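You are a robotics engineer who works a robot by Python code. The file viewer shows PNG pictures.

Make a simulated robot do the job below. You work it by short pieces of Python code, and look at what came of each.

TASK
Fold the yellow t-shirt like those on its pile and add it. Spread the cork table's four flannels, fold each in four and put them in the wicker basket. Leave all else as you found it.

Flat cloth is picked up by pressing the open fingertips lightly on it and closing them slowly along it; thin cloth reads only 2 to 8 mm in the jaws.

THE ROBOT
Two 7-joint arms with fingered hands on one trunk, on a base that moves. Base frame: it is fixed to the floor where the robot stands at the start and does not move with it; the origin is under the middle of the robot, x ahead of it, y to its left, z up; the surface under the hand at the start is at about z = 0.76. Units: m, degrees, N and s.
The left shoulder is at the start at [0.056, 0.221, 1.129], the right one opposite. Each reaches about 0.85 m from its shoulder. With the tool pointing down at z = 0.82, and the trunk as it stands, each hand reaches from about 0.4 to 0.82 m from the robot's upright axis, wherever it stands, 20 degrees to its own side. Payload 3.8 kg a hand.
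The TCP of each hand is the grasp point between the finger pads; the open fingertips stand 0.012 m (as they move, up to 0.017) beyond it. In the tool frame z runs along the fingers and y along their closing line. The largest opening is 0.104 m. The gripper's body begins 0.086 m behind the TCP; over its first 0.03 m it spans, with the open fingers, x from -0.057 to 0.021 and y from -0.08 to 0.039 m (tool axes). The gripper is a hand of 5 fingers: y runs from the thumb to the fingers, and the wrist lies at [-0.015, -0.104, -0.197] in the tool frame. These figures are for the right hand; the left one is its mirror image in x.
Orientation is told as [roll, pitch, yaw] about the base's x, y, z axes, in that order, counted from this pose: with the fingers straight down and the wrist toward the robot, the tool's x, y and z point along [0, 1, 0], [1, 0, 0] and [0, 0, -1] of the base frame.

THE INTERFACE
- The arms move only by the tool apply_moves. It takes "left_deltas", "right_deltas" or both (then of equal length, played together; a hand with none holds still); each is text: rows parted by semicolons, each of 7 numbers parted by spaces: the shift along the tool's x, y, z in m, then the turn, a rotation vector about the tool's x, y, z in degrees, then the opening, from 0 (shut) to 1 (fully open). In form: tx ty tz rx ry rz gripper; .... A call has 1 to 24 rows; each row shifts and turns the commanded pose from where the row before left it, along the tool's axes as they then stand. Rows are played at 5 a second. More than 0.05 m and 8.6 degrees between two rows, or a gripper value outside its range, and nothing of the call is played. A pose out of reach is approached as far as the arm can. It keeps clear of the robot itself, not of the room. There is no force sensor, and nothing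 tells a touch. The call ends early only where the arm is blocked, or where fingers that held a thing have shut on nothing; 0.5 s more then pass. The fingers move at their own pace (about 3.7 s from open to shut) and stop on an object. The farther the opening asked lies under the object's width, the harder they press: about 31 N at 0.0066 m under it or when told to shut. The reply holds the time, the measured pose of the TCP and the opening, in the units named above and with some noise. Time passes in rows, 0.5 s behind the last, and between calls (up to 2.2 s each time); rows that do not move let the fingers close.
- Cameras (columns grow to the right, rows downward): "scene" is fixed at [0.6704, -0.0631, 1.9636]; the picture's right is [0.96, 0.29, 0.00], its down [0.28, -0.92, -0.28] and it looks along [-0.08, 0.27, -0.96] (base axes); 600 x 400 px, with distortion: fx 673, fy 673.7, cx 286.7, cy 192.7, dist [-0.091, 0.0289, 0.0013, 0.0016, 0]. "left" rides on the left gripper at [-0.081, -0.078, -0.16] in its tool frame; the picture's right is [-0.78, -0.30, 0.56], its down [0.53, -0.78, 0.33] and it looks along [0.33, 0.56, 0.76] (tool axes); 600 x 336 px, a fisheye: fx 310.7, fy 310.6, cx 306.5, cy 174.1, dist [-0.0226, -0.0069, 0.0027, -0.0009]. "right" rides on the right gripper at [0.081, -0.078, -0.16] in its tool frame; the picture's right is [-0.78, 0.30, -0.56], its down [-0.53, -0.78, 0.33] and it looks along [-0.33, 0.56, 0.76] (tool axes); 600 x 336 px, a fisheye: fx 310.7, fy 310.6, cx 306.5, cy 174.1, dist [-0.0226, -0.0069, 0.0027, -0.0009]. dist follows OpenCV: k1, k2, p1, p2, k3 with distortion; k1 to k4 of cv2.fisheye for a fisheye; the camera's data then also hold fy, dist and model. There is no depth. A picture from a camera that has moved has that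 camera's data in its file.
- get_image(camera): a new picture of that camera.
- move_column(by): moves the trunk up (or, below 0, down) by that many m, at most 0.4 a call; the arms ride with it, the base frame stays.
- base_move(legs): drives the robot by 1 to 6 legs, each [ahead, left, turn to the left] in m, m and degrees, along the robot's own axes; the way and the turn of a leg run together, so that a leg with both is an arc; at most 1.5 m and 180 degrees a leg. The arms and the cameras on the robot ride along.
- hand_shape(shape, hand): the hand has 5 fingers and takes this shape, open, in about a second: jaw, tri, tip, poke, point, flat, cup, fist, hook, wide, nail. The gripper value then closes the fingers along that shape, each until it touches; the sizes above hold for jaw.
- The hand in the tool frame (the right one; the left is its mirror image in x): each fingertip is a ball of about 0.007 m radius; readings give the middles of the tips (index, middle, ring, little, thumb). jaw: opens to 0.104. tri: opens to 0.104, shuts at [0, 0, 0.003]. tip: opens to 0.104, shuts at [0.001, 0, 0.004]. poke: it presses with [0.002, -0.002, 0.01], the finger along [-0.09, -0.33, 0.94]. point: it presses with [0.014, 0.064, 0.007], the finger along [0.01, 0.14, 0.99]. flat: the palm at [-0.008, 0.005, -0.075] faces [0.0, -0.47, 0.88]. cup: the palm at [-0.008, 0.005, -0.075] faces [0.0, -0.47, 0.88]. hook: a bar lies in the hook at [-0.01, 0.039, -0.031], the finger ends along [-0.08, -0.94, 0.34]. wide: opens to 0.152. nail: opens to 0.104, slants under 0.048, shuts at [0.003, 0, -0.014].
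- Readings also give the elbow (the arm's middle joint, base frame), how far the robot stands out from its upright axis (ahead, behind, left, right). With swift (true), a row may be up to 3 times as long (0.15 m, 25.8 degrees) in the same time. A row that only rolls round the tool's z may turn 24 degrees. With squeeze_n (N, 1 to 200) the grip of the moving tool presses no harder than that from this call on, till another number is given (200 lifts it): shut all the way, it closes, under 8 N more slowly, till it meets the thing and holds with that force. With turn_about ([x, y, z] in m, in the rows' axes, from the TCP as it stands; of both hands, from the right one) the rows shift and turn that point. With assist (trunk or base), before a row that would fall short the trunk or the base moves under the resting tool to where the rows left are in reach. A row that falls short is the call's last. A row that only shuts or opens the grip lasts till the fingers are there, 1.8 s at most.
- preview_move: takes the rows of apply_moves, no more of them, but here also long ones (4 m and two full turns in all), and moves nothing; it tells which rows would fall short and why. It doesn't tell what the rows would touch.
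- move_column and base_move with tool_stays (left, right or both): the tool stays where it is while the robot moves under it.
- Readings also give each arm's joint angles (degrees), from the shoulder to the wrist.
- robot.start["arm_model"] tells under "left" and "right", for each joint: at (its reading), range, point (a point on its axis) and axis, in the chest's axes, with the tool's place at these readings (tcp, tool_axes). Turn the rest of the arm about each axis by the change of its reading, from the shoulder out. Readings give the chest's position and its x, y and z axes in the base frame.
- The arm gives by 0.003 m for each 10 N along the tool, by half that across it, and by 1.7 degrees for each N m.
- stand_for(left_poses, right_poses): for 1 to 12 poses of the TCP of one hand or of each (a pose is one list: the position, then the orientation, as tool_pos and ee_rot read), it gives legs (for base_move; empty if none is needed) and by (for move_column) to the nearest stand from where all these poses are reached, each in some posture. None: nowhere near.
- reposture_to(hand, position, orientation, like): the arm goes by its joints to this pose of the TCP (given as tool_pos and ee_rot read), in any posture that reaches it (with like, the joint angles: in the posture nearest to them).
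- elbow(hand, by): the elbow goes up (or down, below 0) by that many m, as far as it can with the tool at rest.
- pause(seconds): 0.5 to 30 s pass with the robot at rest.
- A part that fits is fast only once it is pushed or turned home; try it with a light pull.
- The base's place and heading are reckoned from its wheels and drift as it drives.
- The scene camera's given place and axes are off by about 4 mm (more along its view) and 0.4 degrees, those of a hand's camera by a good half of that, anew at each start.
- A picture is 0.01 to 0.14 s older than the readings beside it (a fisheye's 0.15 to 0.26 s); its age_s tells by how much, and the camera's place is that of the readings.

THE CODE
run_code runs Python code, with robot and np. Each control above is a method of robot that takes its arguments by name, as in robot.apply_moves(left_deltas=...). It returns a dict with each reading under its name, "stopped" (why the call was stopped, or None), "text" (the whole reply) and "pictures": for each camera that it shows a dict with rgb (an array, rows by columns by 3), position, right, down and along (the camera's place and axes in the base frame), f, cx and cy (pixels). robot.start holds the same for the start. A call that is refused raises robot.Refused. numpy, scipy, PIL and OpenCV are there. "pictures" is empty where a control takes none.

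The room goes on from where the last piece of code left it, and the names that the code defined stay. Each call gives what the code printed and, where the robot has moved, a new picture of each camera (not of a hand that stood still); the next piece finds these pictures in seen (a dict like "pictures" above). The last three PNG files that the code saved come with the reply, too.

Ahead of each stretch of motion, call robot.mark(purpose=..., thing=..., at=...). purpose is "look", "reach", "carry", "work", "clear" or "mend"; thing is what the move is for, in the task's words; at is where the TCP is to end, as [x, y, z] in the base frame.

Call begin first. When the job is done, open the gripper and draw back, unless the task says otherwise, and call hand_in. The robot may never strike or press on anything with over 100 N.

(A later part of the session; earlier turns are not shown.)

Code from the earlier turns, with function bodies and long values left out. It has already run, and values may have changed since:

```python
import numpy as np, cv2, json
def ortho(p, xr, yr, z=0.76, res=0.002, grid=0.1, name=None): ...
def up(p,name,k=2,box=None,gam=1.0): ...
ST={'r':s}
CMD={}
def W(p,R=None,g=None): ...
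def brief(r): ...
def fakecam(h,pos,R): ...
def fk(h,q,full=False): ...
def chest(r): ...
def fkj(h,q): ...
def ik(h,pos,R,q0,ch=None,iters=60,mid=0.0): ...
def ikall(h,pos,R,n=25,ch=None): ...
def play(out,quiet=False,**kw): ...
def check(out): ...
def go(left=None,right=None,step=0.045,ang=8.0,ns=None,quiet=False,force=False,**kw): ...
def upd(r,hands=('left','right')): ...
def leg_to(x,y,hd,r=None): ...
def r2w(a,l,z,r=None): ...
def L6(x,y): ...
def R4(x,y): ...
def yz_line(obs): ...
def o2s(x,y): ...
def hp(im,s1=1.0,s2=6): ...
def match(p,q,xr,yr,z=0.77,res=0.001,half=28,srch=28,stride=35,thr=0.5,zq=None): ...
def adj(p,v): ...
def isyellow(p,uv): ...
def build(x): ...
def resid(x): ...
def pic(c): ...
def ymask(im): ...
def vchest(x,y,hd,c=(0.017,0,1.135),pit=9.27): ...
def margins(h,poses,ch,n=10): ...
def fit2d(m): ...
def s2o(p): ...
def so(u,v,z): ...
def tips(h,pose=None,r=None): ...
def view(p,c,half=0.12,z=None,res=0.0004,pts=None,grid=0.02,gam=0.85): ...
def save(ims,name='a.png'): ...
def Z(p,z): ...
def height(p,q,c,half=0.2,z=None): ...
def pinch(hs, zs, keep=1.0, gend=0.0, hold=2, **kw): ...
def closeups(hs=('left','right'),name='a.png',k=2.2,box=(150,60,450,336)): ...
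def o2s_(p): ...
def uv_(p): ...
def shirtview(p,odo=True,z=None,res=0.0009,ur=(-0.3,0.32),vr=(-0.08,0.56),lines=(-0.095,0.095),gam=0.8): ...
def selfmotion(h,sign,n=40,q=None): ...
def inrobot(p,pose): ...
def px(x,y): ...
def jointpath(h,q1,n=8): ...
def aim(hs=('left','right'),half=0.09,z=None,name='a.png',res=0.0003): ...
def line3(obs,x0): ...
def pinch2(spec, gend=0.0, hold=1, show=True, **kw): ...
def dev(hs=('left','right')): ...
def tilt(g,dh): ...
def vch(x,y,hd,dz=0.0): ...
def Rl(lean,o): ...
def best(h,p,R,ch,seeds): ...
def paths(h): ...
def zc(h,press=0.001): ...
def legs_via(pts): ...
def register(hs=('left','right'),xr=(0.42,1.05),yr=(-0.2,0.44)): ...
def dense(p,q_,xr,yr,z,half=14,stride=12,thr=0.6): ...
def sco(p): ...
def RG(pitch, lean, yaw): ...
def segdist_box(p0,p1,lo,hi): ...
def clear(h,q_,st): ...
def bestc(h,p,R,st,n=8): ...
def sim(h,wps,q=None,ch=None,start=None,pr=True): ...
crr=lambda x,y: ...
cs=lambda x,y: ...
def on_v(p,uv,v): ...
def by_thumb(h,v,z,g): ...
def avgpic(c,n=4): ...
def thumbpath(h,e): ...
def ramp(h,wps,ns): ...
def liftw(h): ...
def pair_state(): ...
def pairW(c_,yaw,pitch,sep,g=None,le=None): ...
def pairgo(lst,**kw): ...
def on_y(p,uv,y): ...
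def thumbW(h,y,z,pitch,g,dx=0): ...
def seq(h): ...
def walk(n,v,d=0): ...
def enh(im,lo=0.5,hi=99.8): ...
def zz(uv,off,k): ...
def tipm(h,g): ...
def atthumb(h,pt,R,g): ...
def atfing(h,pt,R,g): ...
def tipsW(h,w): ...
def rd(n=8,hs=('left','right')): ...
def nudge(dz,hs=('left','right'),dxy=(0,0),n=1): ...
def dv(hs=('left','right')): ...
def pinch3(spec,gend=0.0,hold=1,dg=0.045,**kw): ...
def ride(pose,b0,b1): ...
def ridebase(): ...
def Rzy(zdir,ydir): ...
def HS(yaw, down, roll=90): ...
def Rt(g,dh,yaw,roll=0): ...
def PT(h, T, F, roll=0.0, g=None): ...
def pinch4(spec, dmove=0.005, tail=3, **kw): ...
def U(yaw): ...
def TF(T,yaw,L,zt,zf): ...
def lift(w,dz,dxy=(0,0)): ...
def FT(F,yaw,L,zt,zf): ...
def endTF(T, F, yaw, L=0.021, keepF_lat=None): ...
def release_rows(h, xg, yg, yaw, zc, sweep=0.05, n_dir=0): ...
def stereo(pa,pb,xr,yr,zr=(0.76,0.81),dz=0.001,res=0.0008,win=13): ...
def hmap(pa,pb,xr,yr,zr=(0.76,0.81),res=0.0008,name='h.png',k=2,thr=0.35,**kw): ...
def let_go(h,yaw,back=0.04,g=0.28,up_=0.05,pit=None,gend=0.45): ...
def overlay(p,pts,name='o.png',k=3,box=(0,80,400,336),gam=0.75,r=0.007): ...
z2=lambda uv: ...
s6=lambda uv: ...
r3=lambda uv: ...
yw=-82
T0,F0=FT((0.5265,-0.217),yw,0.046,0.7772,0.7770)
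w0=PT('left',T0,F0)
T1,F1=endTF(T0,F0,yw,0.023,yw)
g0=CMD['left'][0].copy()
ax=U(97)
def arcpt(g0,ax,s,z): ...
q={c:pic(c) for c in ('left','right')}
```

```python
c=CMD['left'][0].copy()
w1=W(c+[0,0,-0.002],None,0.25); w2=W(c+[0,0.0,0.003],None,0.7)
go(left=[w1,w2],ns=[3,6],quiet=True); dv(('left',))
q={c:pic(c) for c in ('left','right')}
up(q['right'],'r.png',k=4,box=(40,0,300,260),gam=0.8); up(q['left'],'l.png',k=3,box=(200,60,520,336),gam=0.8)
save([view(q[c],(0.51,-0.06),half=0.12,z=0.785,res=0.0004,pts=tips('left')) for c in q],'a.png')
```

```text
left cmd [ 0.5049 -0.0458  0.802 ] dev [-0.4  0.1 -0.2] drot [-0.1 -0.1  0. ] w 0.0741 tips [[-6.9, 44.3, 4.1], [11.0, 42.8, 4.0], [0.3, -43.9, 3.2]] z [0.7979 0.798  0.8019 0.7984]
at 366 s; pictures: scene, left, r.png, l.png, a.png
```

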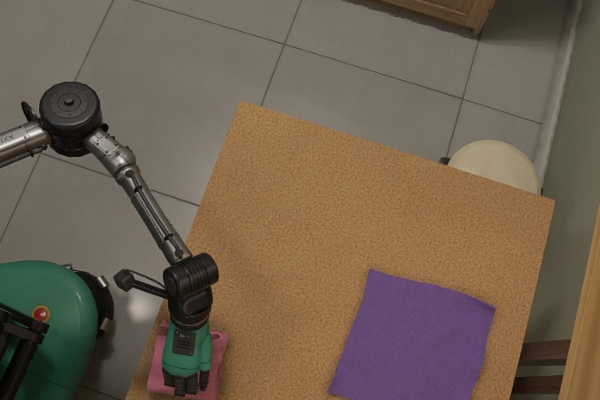

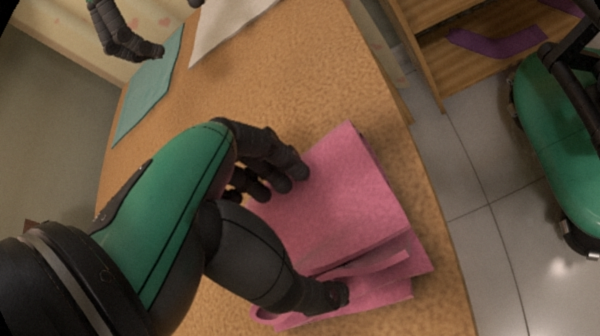

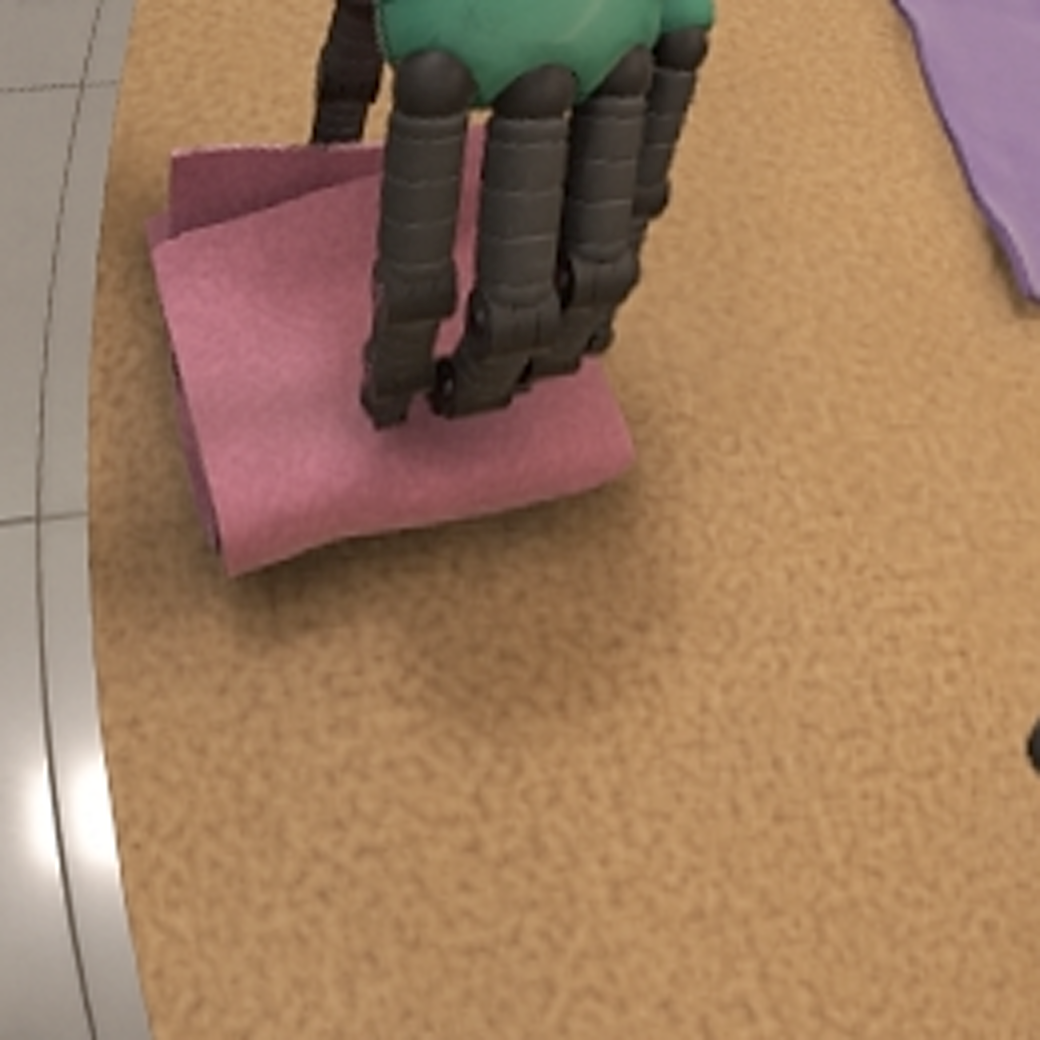

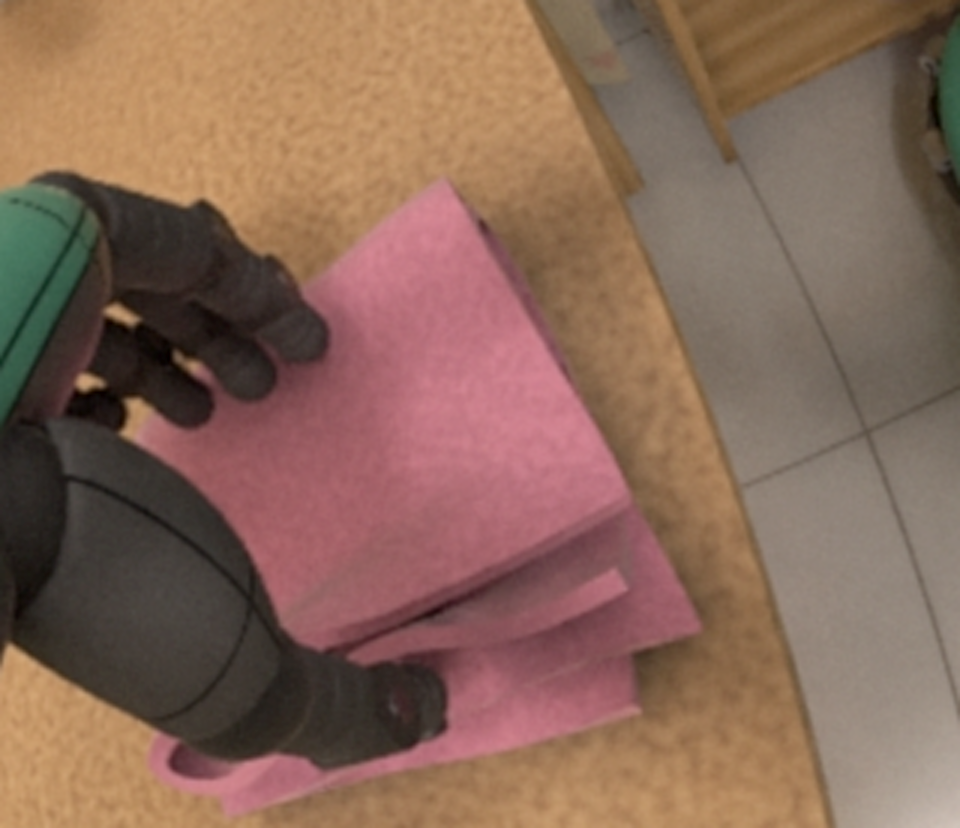

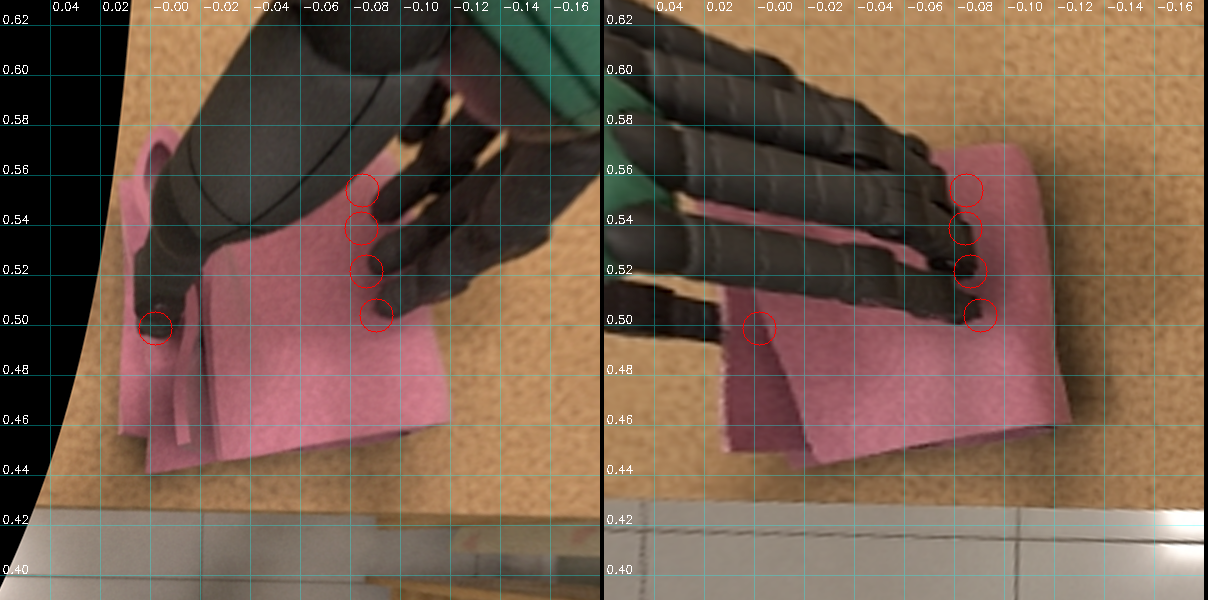

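```python
c=CMD['left'][0].copy()
robot.mark(purpose='clear',thing='pink flannel',at=[0.49,0.02,0.89])
go(left=[W(c+ax*0.004+[0,0,-0.007],None,0.8),W(c+ax*0.022+[0,0,-0.007],None,0.85),W(c+ax*0.03+[0,0,0.03]),W((0.51,0.02,0.90),(0,-5,-55),0.5)],ns=[1,3,2,3],quiet=True); dv(('left',))
q={c:pic(c) for c in ('left','right')}
up(q['right'],'r.png',k=4,box=(40,0,300,260),gam=0.8); up(q['left'],'l.png',k=3,box=(200,0,560,300),gam=0.8)
S_=sco(pic('scene'))
save([view(p,(0.51,-0.06),half=0.12,z=0.778,res=0.0004) for p in (q['left'],q['right'],S_)],'a.png')
```

```text
left cmd [0.51 0.02 0.9 ] dev [-0.4  0.4  0.1] drot [-0.1 -0.1 -0.3] w 0.0517 tips [[-6.4, 31.6, 4.4], [10.5, 33.1, 3.8], [-0.6, -34.6, 3.5]] z [0.8985 0.8992 0.9027 0.8935]
at 369 s; pictures: scene, left, r.png, l.png, a.png
```

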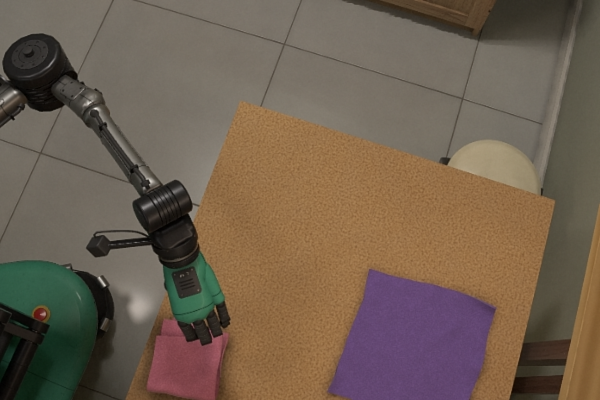

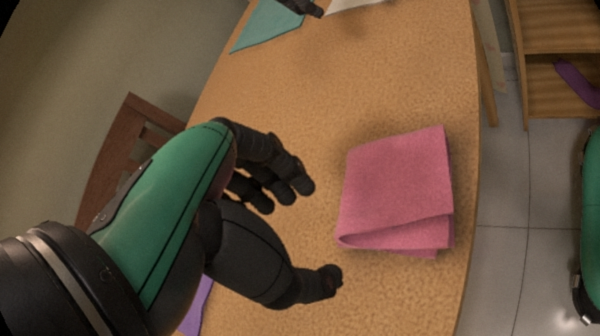

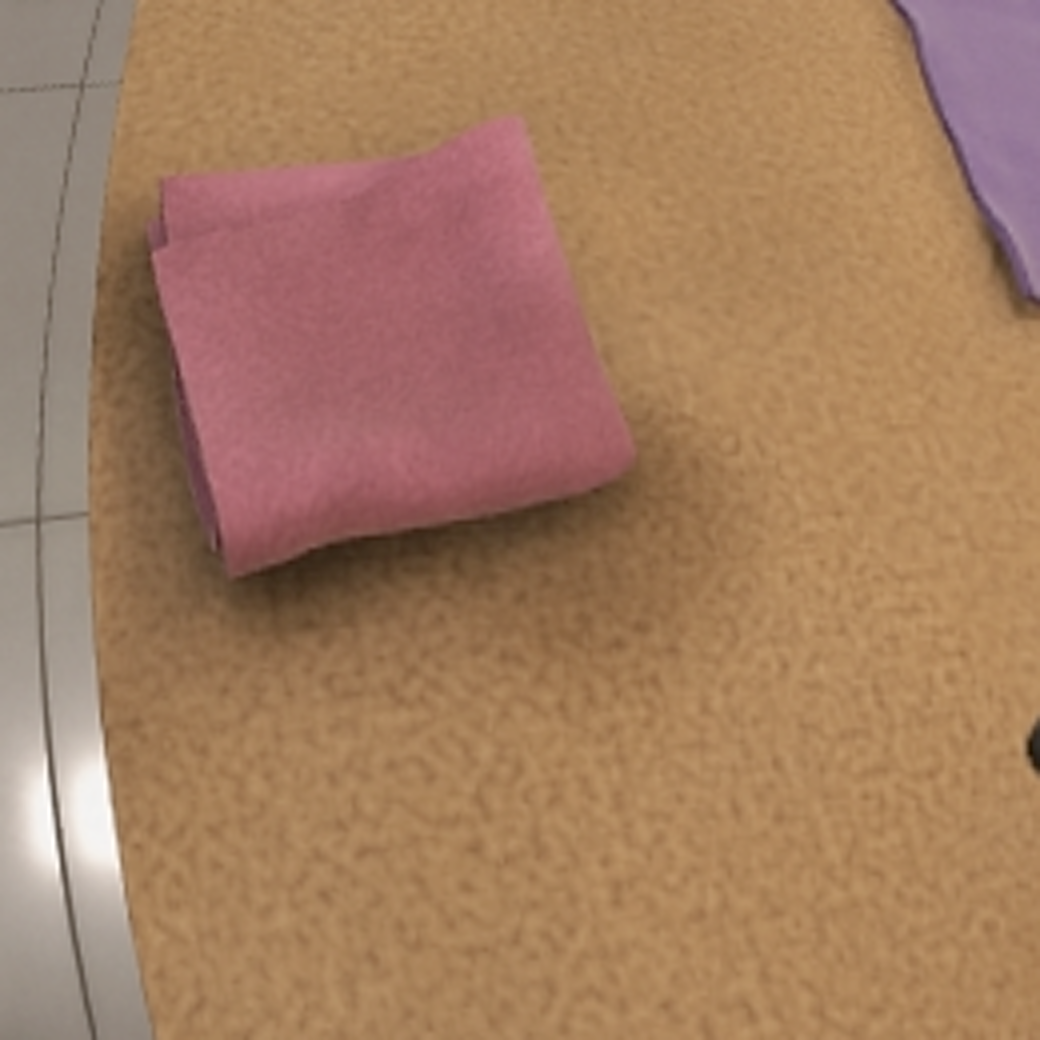

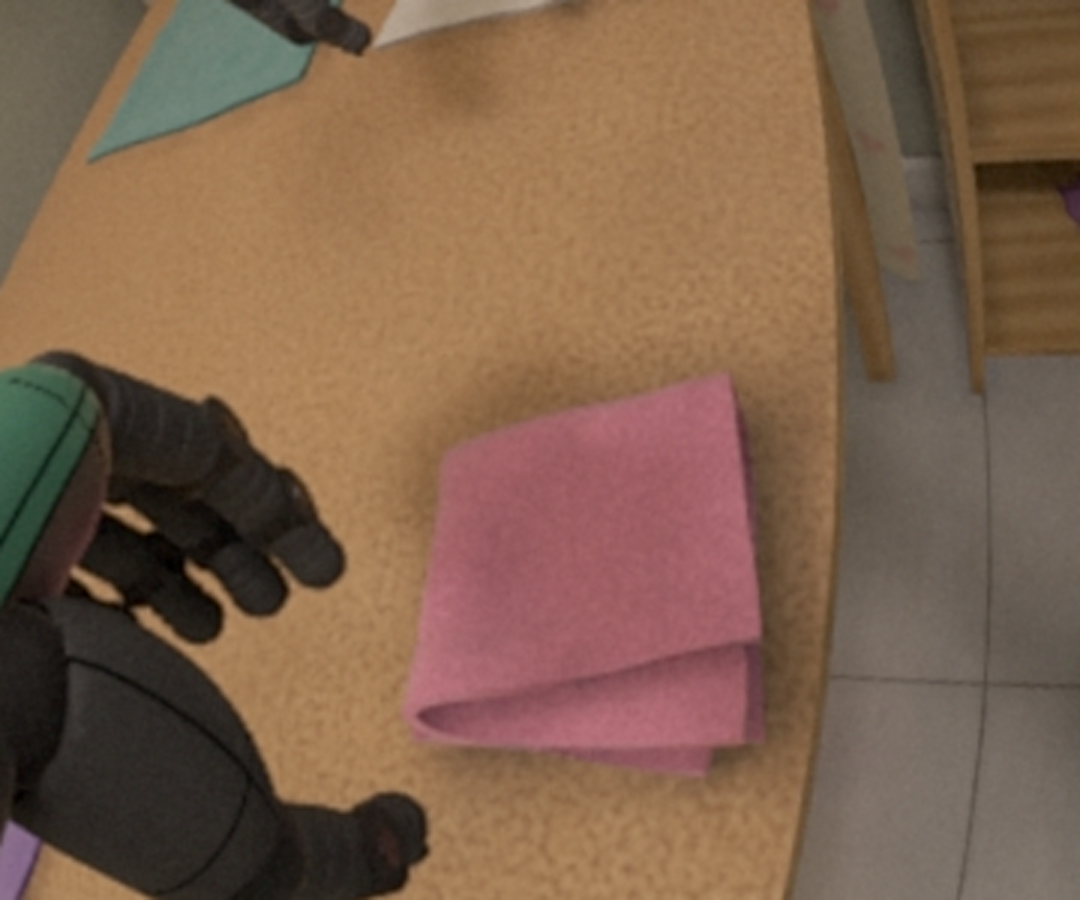

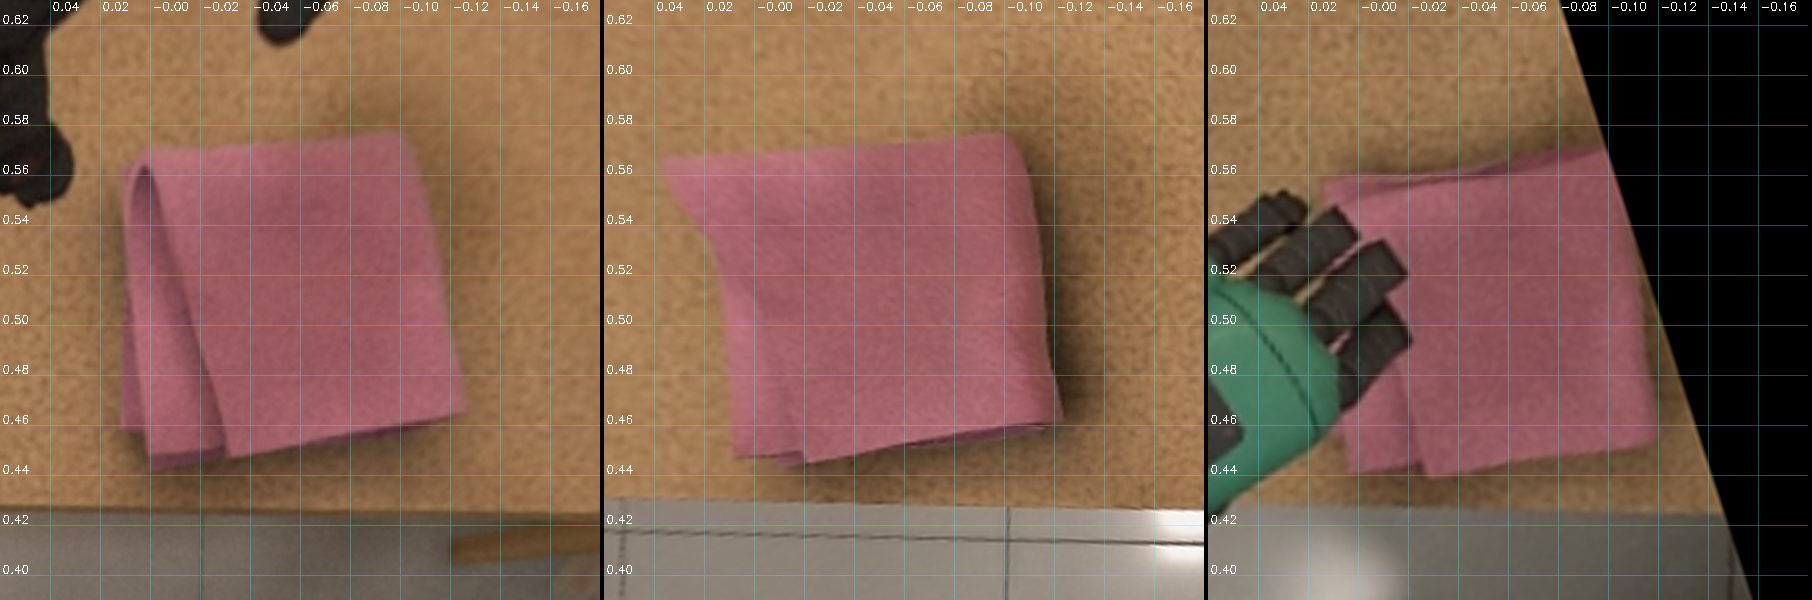

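```python
Rk=RG(8,0,-72)
wl=[atfing('left',(0.473,-0.088,0.815),Rk,0.5),atfing('left',(0.473,-0.088,0.7845),Rk,0.5),atfing('left',(0.471,-0.067,0.7845),Rk,0.5),atfing('left',(0.471,-0.064,0.82),Rk,0.5),W((0.53,-0.10,0.90),(0,-5,-50),0.4)]
robot.mark(purpose='work',thing='pink flannel',at=wl[2][0].tolist())
go(left=wl,right=[None,None,None,None,W((0.56,-0.33,0.90),(0,-6,35),0.4)],ns=[4,3,4,2,3],quiet=True); dv(('left',))
q={c:pic(c) for c in ('left','right')}
up(q['right'],'r.png',k=4,box=(0,0,260,200),gam=0.8)
S_=sco(pic('scene'))
save([view(p,(0.51,-0.06),half=0.12,z=0.778,res=0.0004) for p in (q['left'],q['right'],S_)],'a.png')
print(ST['r']['text'])
```

```text
left cmd [ 0.53 -0.1   0.9 ] dev [-0.4  0.1 -0.4] drot [-0.2  0.  -0.1] w 0.0425 tips [[-6.2, 28.3, 4.7], [10.2, 27.8, 2.7], [0.3, -28.8, 2.9]] z [0.8975 0.8994 0.9024 0.8941]
t: 373.3
left_tool_pos: [0.5296, -0.0999, 0.8996]
left_ee_rot: [0.0, -5.2, -49.9]
left_width: 0.0425
left_shape: jaw
left_fingertips: [[-0.0062, 0.0283, 0.0047], [0.0102, 0.0278, 0.0027], [0.0276, 0.0291, -0.0002], [0.0424, 0.0306, -0.0129], [0.0003, -0.0288, 0.0029]]
left_joint angles: [87.4, 55.7, -60.6, 108.2, 82.1, -64.4, 3.3]
left_elbow: [0.249, 0.2369, 0.9969]
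right_tool_pos: [0.5599, -0.3303, 0.9002]
right_ee_rot: [-0.1, -6.1, 35.0]
right_width: 0.0422
right_shape: jaw
right_fingertips: [[0.0058, 0.0279, 0.0035], [-0.0114, 0.0281, 0.0043], [-0.0276, 0.0282, 0.0004], [-0.042, 0.031, -0.0111], [0.0005, -0.0291, 0.0027]]
right_joint angles: [122.3, 48.2, -103.6, 99.9, 89.9, -45.1, 15.8]
right_elbow: [0.2181, -0.6301, 1.0961]
left joints allow a turn about the tool's z of: [160.0, -190.0]
right joints allow a turn about the tool's z of: [170.0, -110.0]
trunk travel left (down, up): [-0.133, 0.324]
robot x, y, heading: [-0.0494, -0.1912, -3.7]
stands out: [0.68, 0.37, 0.52, 0.49]
chest position: [-0.0005, -0.1949, 1.0515]
chest axes: [[0.9604, -0.0656, -0.2707], [0.0681, 0.9977, 0.0], [0.2701, -0.0184, 0.9627]]
at 373 s; pictures: scene, right, left, r.png, a.png
```

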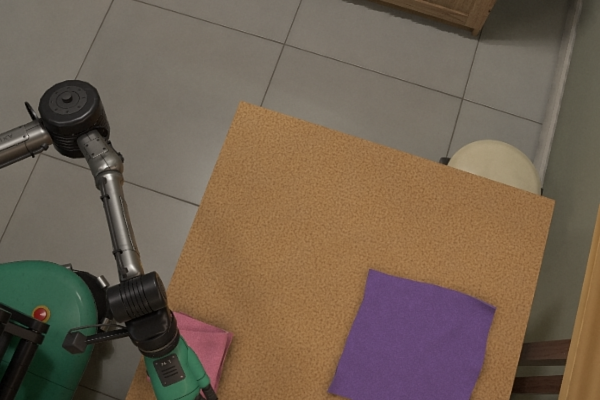

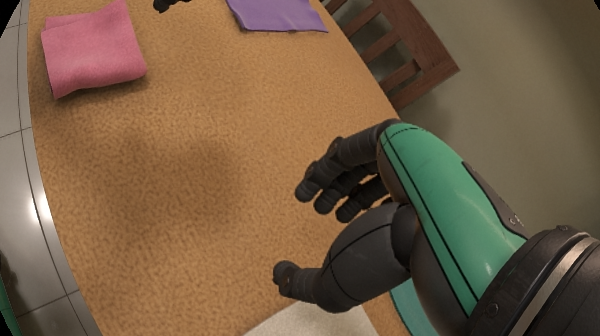

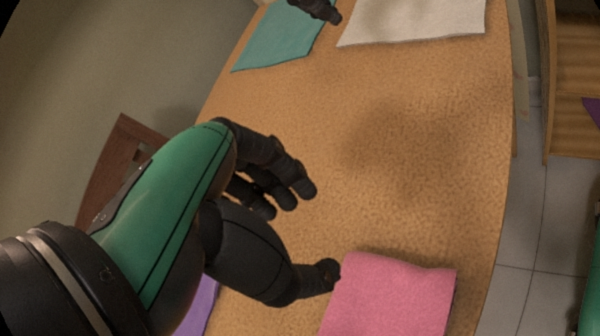

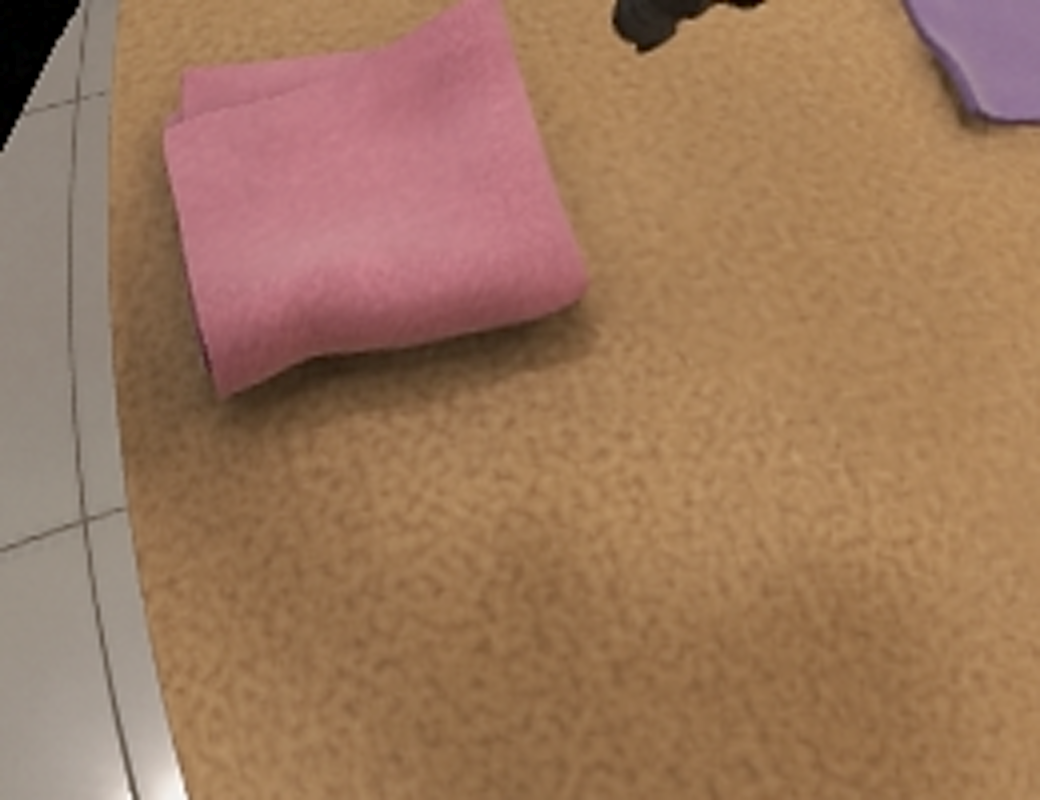

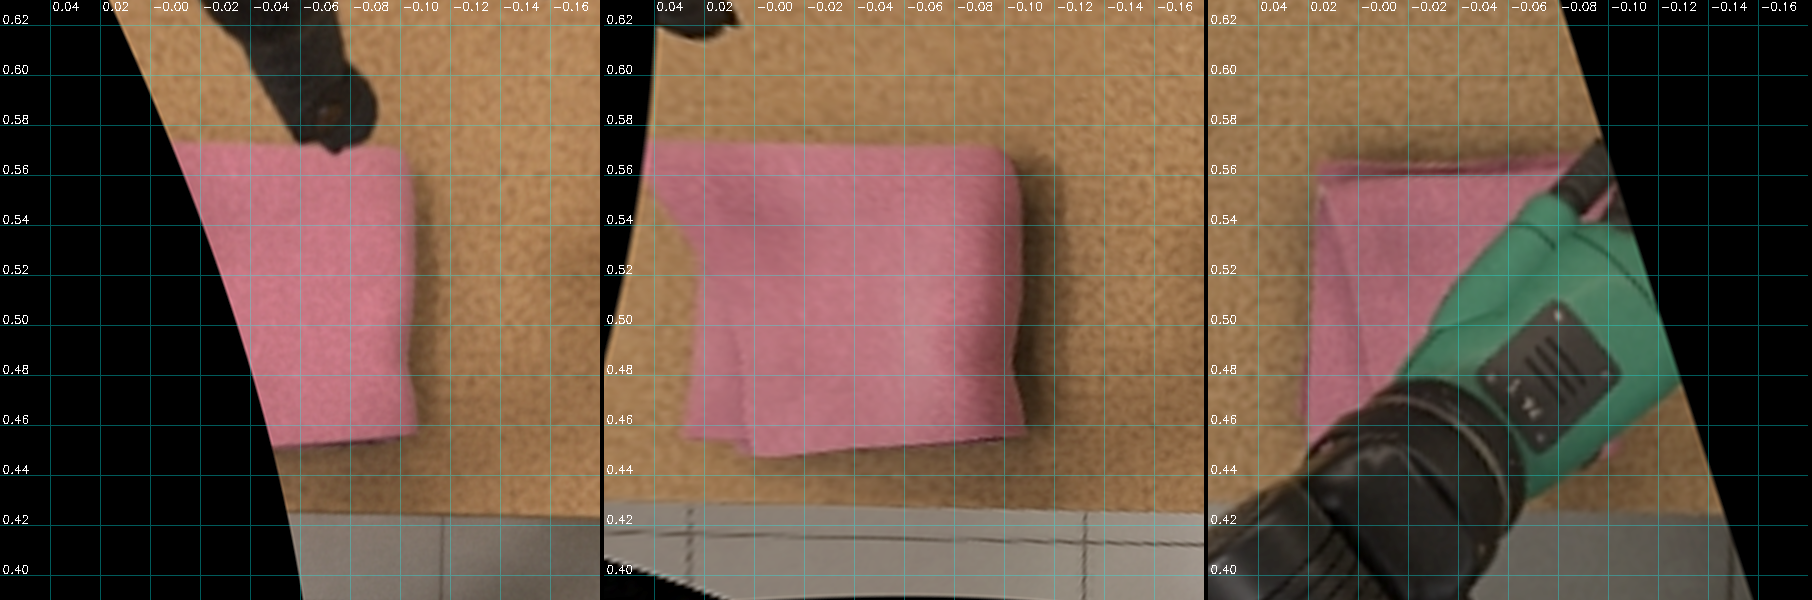

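```python
save([ortho(q['left'],(0.38,1.05),(-0.72,-0.1),0.769,0.001,0.05),ortho(q['right'],(0.38,1.05),(-0.72,-0.1),0.769,0.001,0.05)],'a.png')
for b in [(0.08,-0.2,-25),(0.1,-0.2,-35),(0.06,-0.2,-15)]:
  ch=vch(*b,-0.08); print(b)
  for yr in(-0.62,-0.53):
    for h,y,yaw in(('left',yr+0.2,-14),('right',yr,10)):
        st=ride(CMD[h],ridebase(),b)
        sim(h,[W((0.66,y,0.785),(0,0,yaw),0.3),W((0.50,y,0.79),(0,0,yaw),0.3),W((0.44,y,0.79),(0,0,yaw),0.3)],ch=ch,start=st)
```

```text
(0.08, -0.2, -25)
   left [ 0.66  -0.42   0.785] [ 87  26 -75  95  37 -87  75] err 0.000 marg 27 elbow [ 0.53 -0.05  0.95] ymax 0.08
   left [ 0.5  -0.42  0.79] [  83   21  -79  117   34 -107   94] err 0.000 marg 7 elbow [ 0.53 -0.08  0.93] ymax -0.05
   left [ 0.44 -0.42  0.79] [  82   15  -81  121   33 -115  101] err 0.000 marg 0 elbow [ 0.51 -0.11  0.92] ymax -0.09
   right [ 0.66  -0.62   0.785] [ 109   35 -105   71   97  -42   -1] err 0.000 marg 41 elbow [ 0.24 -0.68  1.04] ymax -0.68
   right [ 0.5  -0.62  0.79] [ 118   66 -112  112   82  -42   14] err 0.000 marg 32 elbow [ 0.09 -0.73  1.05] ymax -0.70
   right [ 0.44 -0.62  0.79] [ 120   79 -114  123   79  -44   12] err 0.000 marg 21 elbow [ 0.02 -0.73  1.04] ymax -0.73
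   left [ 0.66  -0.33   0.785] [ 83  44 -73 111  39 -86  74] err 0.000 marg 28 elbow [0.53 0.04 0.95] ymax 0.09
   left [ 0.5  -0.33  0.79] [  80   38  -77  134   34 -107   93] err 0.000 marg 8 elbow [0.52 0.01 0.93] ymax 0.04
   left [ 0.44 -0.33  0.79] [  81   31  -82  139   35 -115  104] err 0.000 marg 0 elbow [ 0.53 -0.02  0.93] ymax -0.00
   right [ 0.66  -0.53   0.785] [ 112   31 -108   81   86  -41   20] err 0.000 marg 38 elbow [ 0.25 -0.66  1.06] ymax -0.66
   right [ 0.5  -0.53  0.79] [ 121   59 -115  121   68  -44   37] err 0.000 marg 23 elbow [ 0.12 -0.72  1.07] ymax -0.68
   right [ 0.44 -0.53  0.79] [ 123   70 -117  133   64  -46   38] err 0.000 marg 11 elbow [ 0.07 -0.73  1.06] ymax -0.73
(0.1, -0.2, -35)
   left [ 0.66  -0.42   0.785] [ 83  42 -73 109  38 -92  81] err 0.000 marg 23 elbow [ 0.58 -0.05  0.95] ymax 0.01
   left [ 0.5  -0.42  0.79] [  80   31  -77  127   35 -113  101] err 0.000 marg 1 elbow [ 0.57 -0.1   0.93] ymax -0.06
   left [ 0.44 -0.42  0.79] [  92   24  -89  130   44 -115  117] err 0.000 marg 0 elbow [ 0.57 -0.15  0.97] ymax -0.12
   right [ 0.66  -0.62   0.785] [ 107   21 -102   62  100  -43   -6] err 0.000 marg 43 elbow [ 0.23 -0.66  1.03] ymax -0.66
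   right [ 0.5  -0.62  0.79] [ 117   52 -111  106   86  -40   12] err 0.000 marg 36 elbow [ 0.09 -0.72  1.06] ymax -0.68
   right [ 0.44 -0.62  0.79] [ 119   64 -113  118   82  -41   12] err 0.000 marg 25 elbow [ 0.03 -0.72  1.06] ymax -0.72
   left [ 0.66  -0.33   0.785] [ 79  60 -70 124  40 -88  81] err 0.000 marg 20 elbow [0.56 0.04 0.97] ymax 0.05
   left [ 0.5  -0.33  0.79] [  78   49  -76  144   36 -111  102] err 0.002 marg 0 elbow [ 0.57 -0.01  0.94] ymax 0.04
   left [ 0.44 -0.33  0.79] [  99   36  -97  144   50 -112  124] err 0.017 marg 0 elbow [ 0.59 -0.09  1.  ] ymax -0.05
   right [ 0.66  -0.53   0.785] [ 110   17 -106   74   89  -41   15] err 0.000 marg 40 elbow [ 0.25 -0.65  1.05] ymax -0.65
   right [ 0.5  -0.53  0.79] [ 120   45 -113  116   71  -41   36] err 0.000 marg 27 elbow [ 0.12 -0.71  1.08] ymax -0.67
   right [ 0.44 -0.53  0.79] [ 122   56 -116  128   67  -43   38] err 0.000 marg 15 elbow [ 0.07 -0.72  1.07] ymax -0.72
(0.06, -0.2, -15)
   left [ 0.66  -0.42   0.785] [ 90  10 -78  78  38 -81  68] err 0.000 marg 32 elbow [ 0.48 -0.06  0.96] ymax 0.14
   left [ 0.5  -0.42  0.79] [  86    9  -81  105   35 -100   87] err 0.000 marg 14 elbow [ 0.48 -0.06  0.94] ymax -0.05
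   left [ 0.44 -0.42  0.79] [  84    6  -83  112   33 -107   94] err 0.000 marg 7 elbow [ 0.47 -0.08  0.93] ymax -0.07
   right [ 0.66  -0.62   0.785] [ 112   50 -107   78   95  -41    2] err 0.000 marg 39 elbow [ 0.24 -0.69  1.05] ymax -0.69
   right [ 0.5  -0.62  0.79] [ 120   81 -113  116   80  -44   13] err 0.000 marg 28 elbow [ 0.08 -0.73  1.04] ymax -0.71
   right [ 0.44 -0.62  0.79] [ 120   94 -113  126   78  -47   10] err 0.000 marg 17 elbow [ 0.02 -0.72  1.03] ymax -0.72
   left [ 0.66  -0.33   0.785] [ 87  27 -76  96  39 -82  67] err 0.000 marg 33 elbow [0.48 0.03 0.95] ymax 0.15
   left [ 0.5  -0.33  0.79] [  83   27  -79  123   35 -101   87] err 0.000 marg 13 elbow [0.48 0.03 0.93] ymax 0.04
   left [ 0.44 -0.33  0.79] [  81   22  -82  130   33 -109   94] err 0.000 marg 5 elbow [0.47 0.   0.92] ymax 0.02
   right [ 0.66  -0.53   0.785] [ 114   45 -110   87   82  -41   24] err 0.000 marg 36 elbow [ 0.26 -0.67  1.06] ymax -0.67
   right [ 0.5  -0.53  0.79] [ 122   74 -116  125   66  -47   36] err 0.000 marg 18 elbow [ 0.12 -0.73  1.05] ymax -0.69
   right [ 0.44 -0.53  0.79] [ 123   86 -117  137   63  -50   34] err 0.000 marg 7 elbow [ 0.06 -0.73  1.04] ymax -0.73
at 373 s; pictures: a.png
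```

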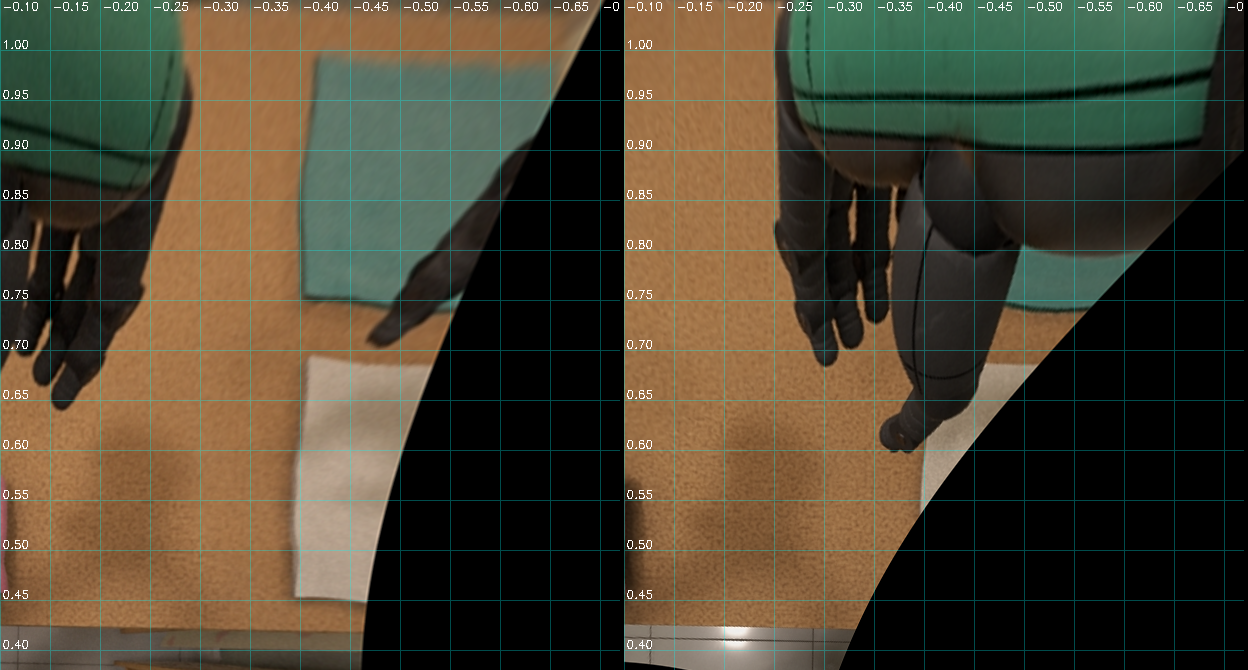

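```python
S_=sco(avgpic('scene',3))
ims=[]
for z in (0.08,0.25):
    im=ortho(S_,(-0.45,0.45),(-0.35,0.35),z,0.0015,0.1); im=(255*(im/255.)**0.7).astype(np.uint8)
    bx,by,bh=ridebase()
    for r_ in (0.25,0.3,0.35): cv2.circle(im,(int((0.35-by)/0.0015),int((0.45-bx)/0.0015)),int(r_/0.0015),(255,0,0),1)
    ims.append(im)
save(ims,'a.png')
up(q['left'],'l.png',k=2,gam=0.7)
```

```text
at 373 s; pictures: a.png, l.png
```

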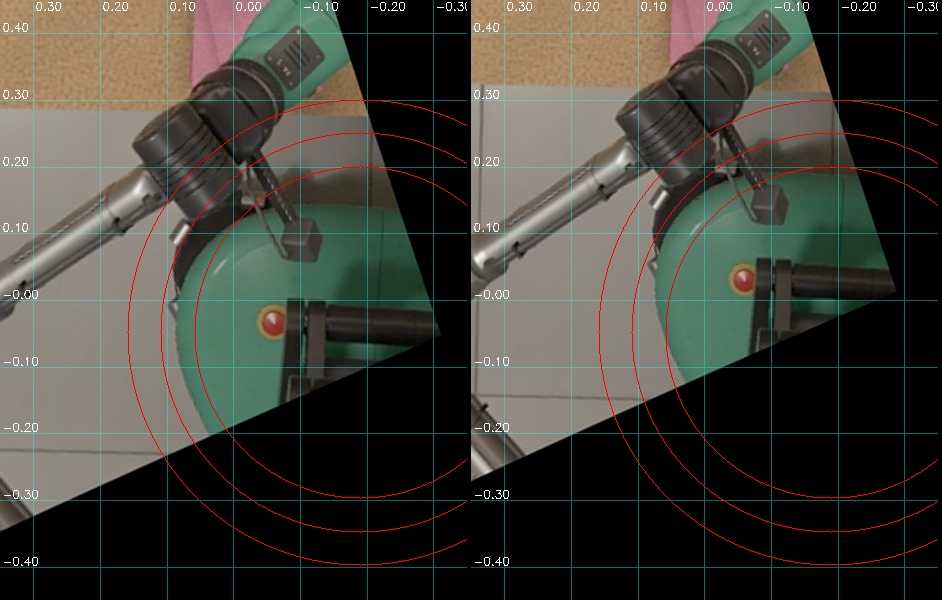

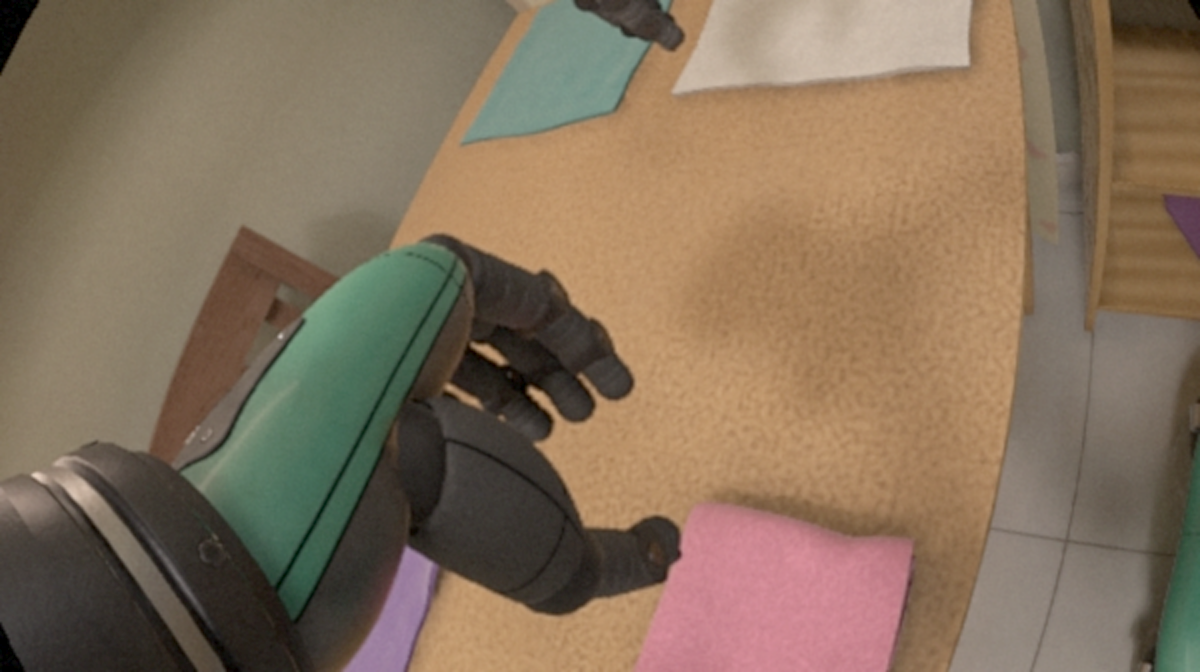

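```python
b=(0.05,-0.188,-17); ch=vch(*b,-0.08)
for h,y,yaw in(('left',-0.425,-22),('right',-0.62,8)):
    st=ride(CMD[h],ridebase(),b); print(st[0].round(3))
    sim(h,[W((0.665,y,0.785),(0,0,yaw),0.3),W((0.50,y,0.79),(0,0,yaw),0.3),W((0.42,y,0.79),(0,0,yaw-10 if h=='left' else yaw),0.3)],ch=ch,start=st)
sim('left',[W((0.51,-0.6,0.785),(0,0,-90),0.3),W((0.51,-0.43,0.79),(0,0,-90),0.3)],ch=ch,start=ride(CMD['left'],ridebase(),b))
robot.mark(purpose='reach',thing='white flannel',at=[0.66,-0.425,0.78])
upd(robot.base_move(legs=[leg_to(*b)]))
go(left=[W((0.64,-0.405,0.87),(0,0,-22),0.35)],right=[W((0.635,-0.615,0.87),(0,0,8),0.35)],quiet=True); dv()
q={c:pic(c) for c in ('left','right')}
save([view(q[c],(0.58,-0.52),half=0.17,z=0.769,res=0.0005) for c in q],'a.png')
```

```text
[ 0.635 -0.233  0.9  ]
   left [ 0.665 -0.425  0.785] [ 90  11 -77  75  41 -75  59] err 0.000 marg 34 elbow [ 0.48 -0.06  0.96] ymax 0.13
   left [ 0.5   -0.425  0.79 ] [ 87  12 -81 105  36 -94  80] err 0.000 marg 20 elbow [ 0.47 -0.05  0.94] ymax -0.04
   left [ 0.42  -0.425  0.79 ] [ 85  11 -83 115  35 -97  81] err 0.000 marg 18 elbow [ 0.47 -0.06  0.94] ymax -0.05
[ 0.611 -0.463  0.9  ]
   right [ 0.665 -0.62   0.785] [ 110   43 -106   69   97  -42    0] err 0.000 marg 40 elbow [ 0.24 -0.66  1.04] ymax -0.66
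   right [ 0.5  -0.62  0.79] [ 119   76 -113  111   81  -43   14] err 0.000 marg 32 elbow [ 0.08 -0.72  1.05] ymax -0.69
   right [ 0.42 -0.62  0.79] [ 121   93 -113  126   78  -47   11] err 0.000 marg 18 elbow [-0.   -0.71  1.03] ymax -0.71
   left [ 0.51  -0.6    0.785] [ 91 -16 -75  47  76 -58 -16] err 0.000 marg 7 elbow [ 0.42 -0.18  0.97] ymax 0.13
   left [ 0.51 -0.43  0.79] [ 86  22 -75  96  74 -62  -3] err 0.000 marg 18 elbow [ 0.48 -0.    0.95] ymax -0.00
t 375.2 stopped: None | base [0.0487, -0.1908, -17.1] trunk [-0.132, 0.324]
  left [0.6344, -0.2303, 0.8987] [0.0, -5.1, -63.0] w 0.0425 q [87.3, 55.8, -60.6, 108.3, 82.1, -64.3, 3.3]
  right [0.6122, -0.462, 0.8994] [0.0, -6.1, 22.0] w 0.0422 q [122.3, 48.2, -103.6, 99.9, 89.9, -45.1, 15.8]
left cmd [ 0.64  -0.405  0.87 ] dev [0.5 0.5 0.7] drot [ 0.1 -0.1 -0.1] w 0.0357 tips [[-6.0, 24.6, 4.2], [10.7, 24.7, 4.1], [-0.2, -25.8, 3.0]] z [0.8665 0.8665 0.8704 0.8677]
right cmd [ 0.635 -0.615  0.87 ] dev [-0.3 -0.7 -0.3] drot [ 0.   0.1 -0.1] w 0.0371 tips [[6.1, 25.4, 4.4], [-11.5, 25.5, 4.4], [-0.1, -26.0, 3.1]] z [0.8653 0.8653 0.8692 0.8666]
at 377 s; pictures: scene, right, left, a.png
```

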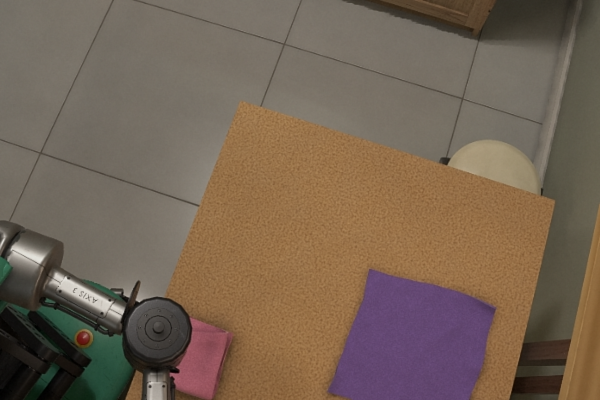

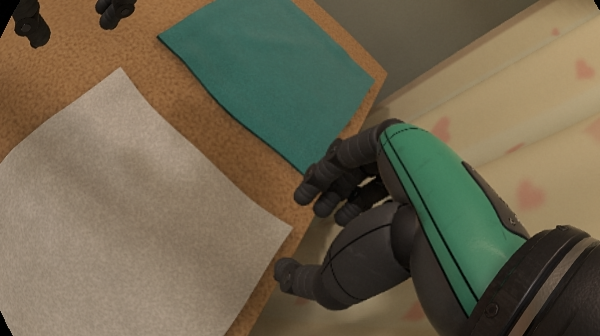

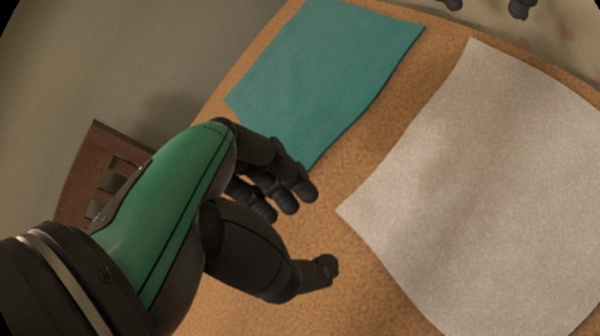

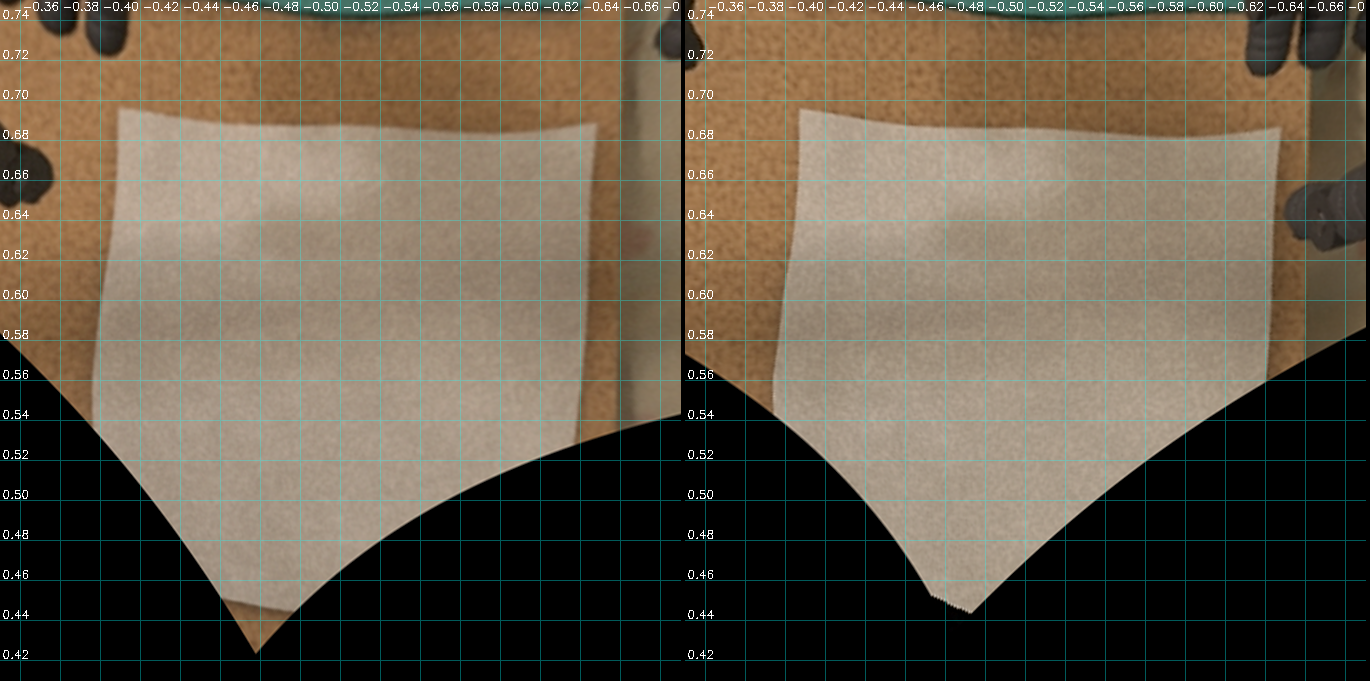

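```python
YW={'left':-18,'right':8}
S0={'left':FT((0.684,-0.436),YW['left'],0.047,0.7757,0.7757),'right':FT((0.6775,-0.622),YW['right'],0.047,0.7778,0.7778)}
w0={h:PT(h,*S0[h]) for h in HS}
go(**{h:[lift(w0[h],0.02),lift(w0[h],0.004),w0[h]] for h in HS},ns=[3,2,2],quiet=True); dv()
q=aim(half=0.07,z=0.77)
```

```text
Traceback (most recent call last):
  File "code209", line 3, in <module>
    w0={h:PT(h,*S0[h]) for h in HS}
                                ^^
TypeError: 'function' object is not iterable
at 377 s; pictures: none, as the robot has not moved
```

```python
LR=('left','right')
w0={h:PT(h,*S0[h]) for h in LR}
go(**{h:[lift(w0[h],0.02),lift(w0[h],0.004),w0[h]] for h in LR},ns=[3,2,2],quiet=True); dv()
q=aim(half=0.07,z=0.77)
```

```text
left cmd [ 0.6616 -0.4287  0.7792] dev [ 0.6 -0.7  0.2] drot [-0.1  0.  -0. ] w 0.0333 tips [[-6.7, 23.1, 3.7], [10.9, 22.7, 4.6], [0.3, -24.0, 3.3]] z [0.7761 0.7752 0.7804 0.7756]
right cmd [ 0.6542 -0.6253  0.7813] dev [-0.2 -0.4  0.6] drot [-0.  -0.2  0. ] w 0.0333 tips [[5.9, 22.5, 4.3], [-11.2, 23.0, 3.8], [0.4, -23.9, 2.9]] z [0.778  0.7785 0.7816 0.7786]
at 380 s; pictures: scene, right, left, a.png
```

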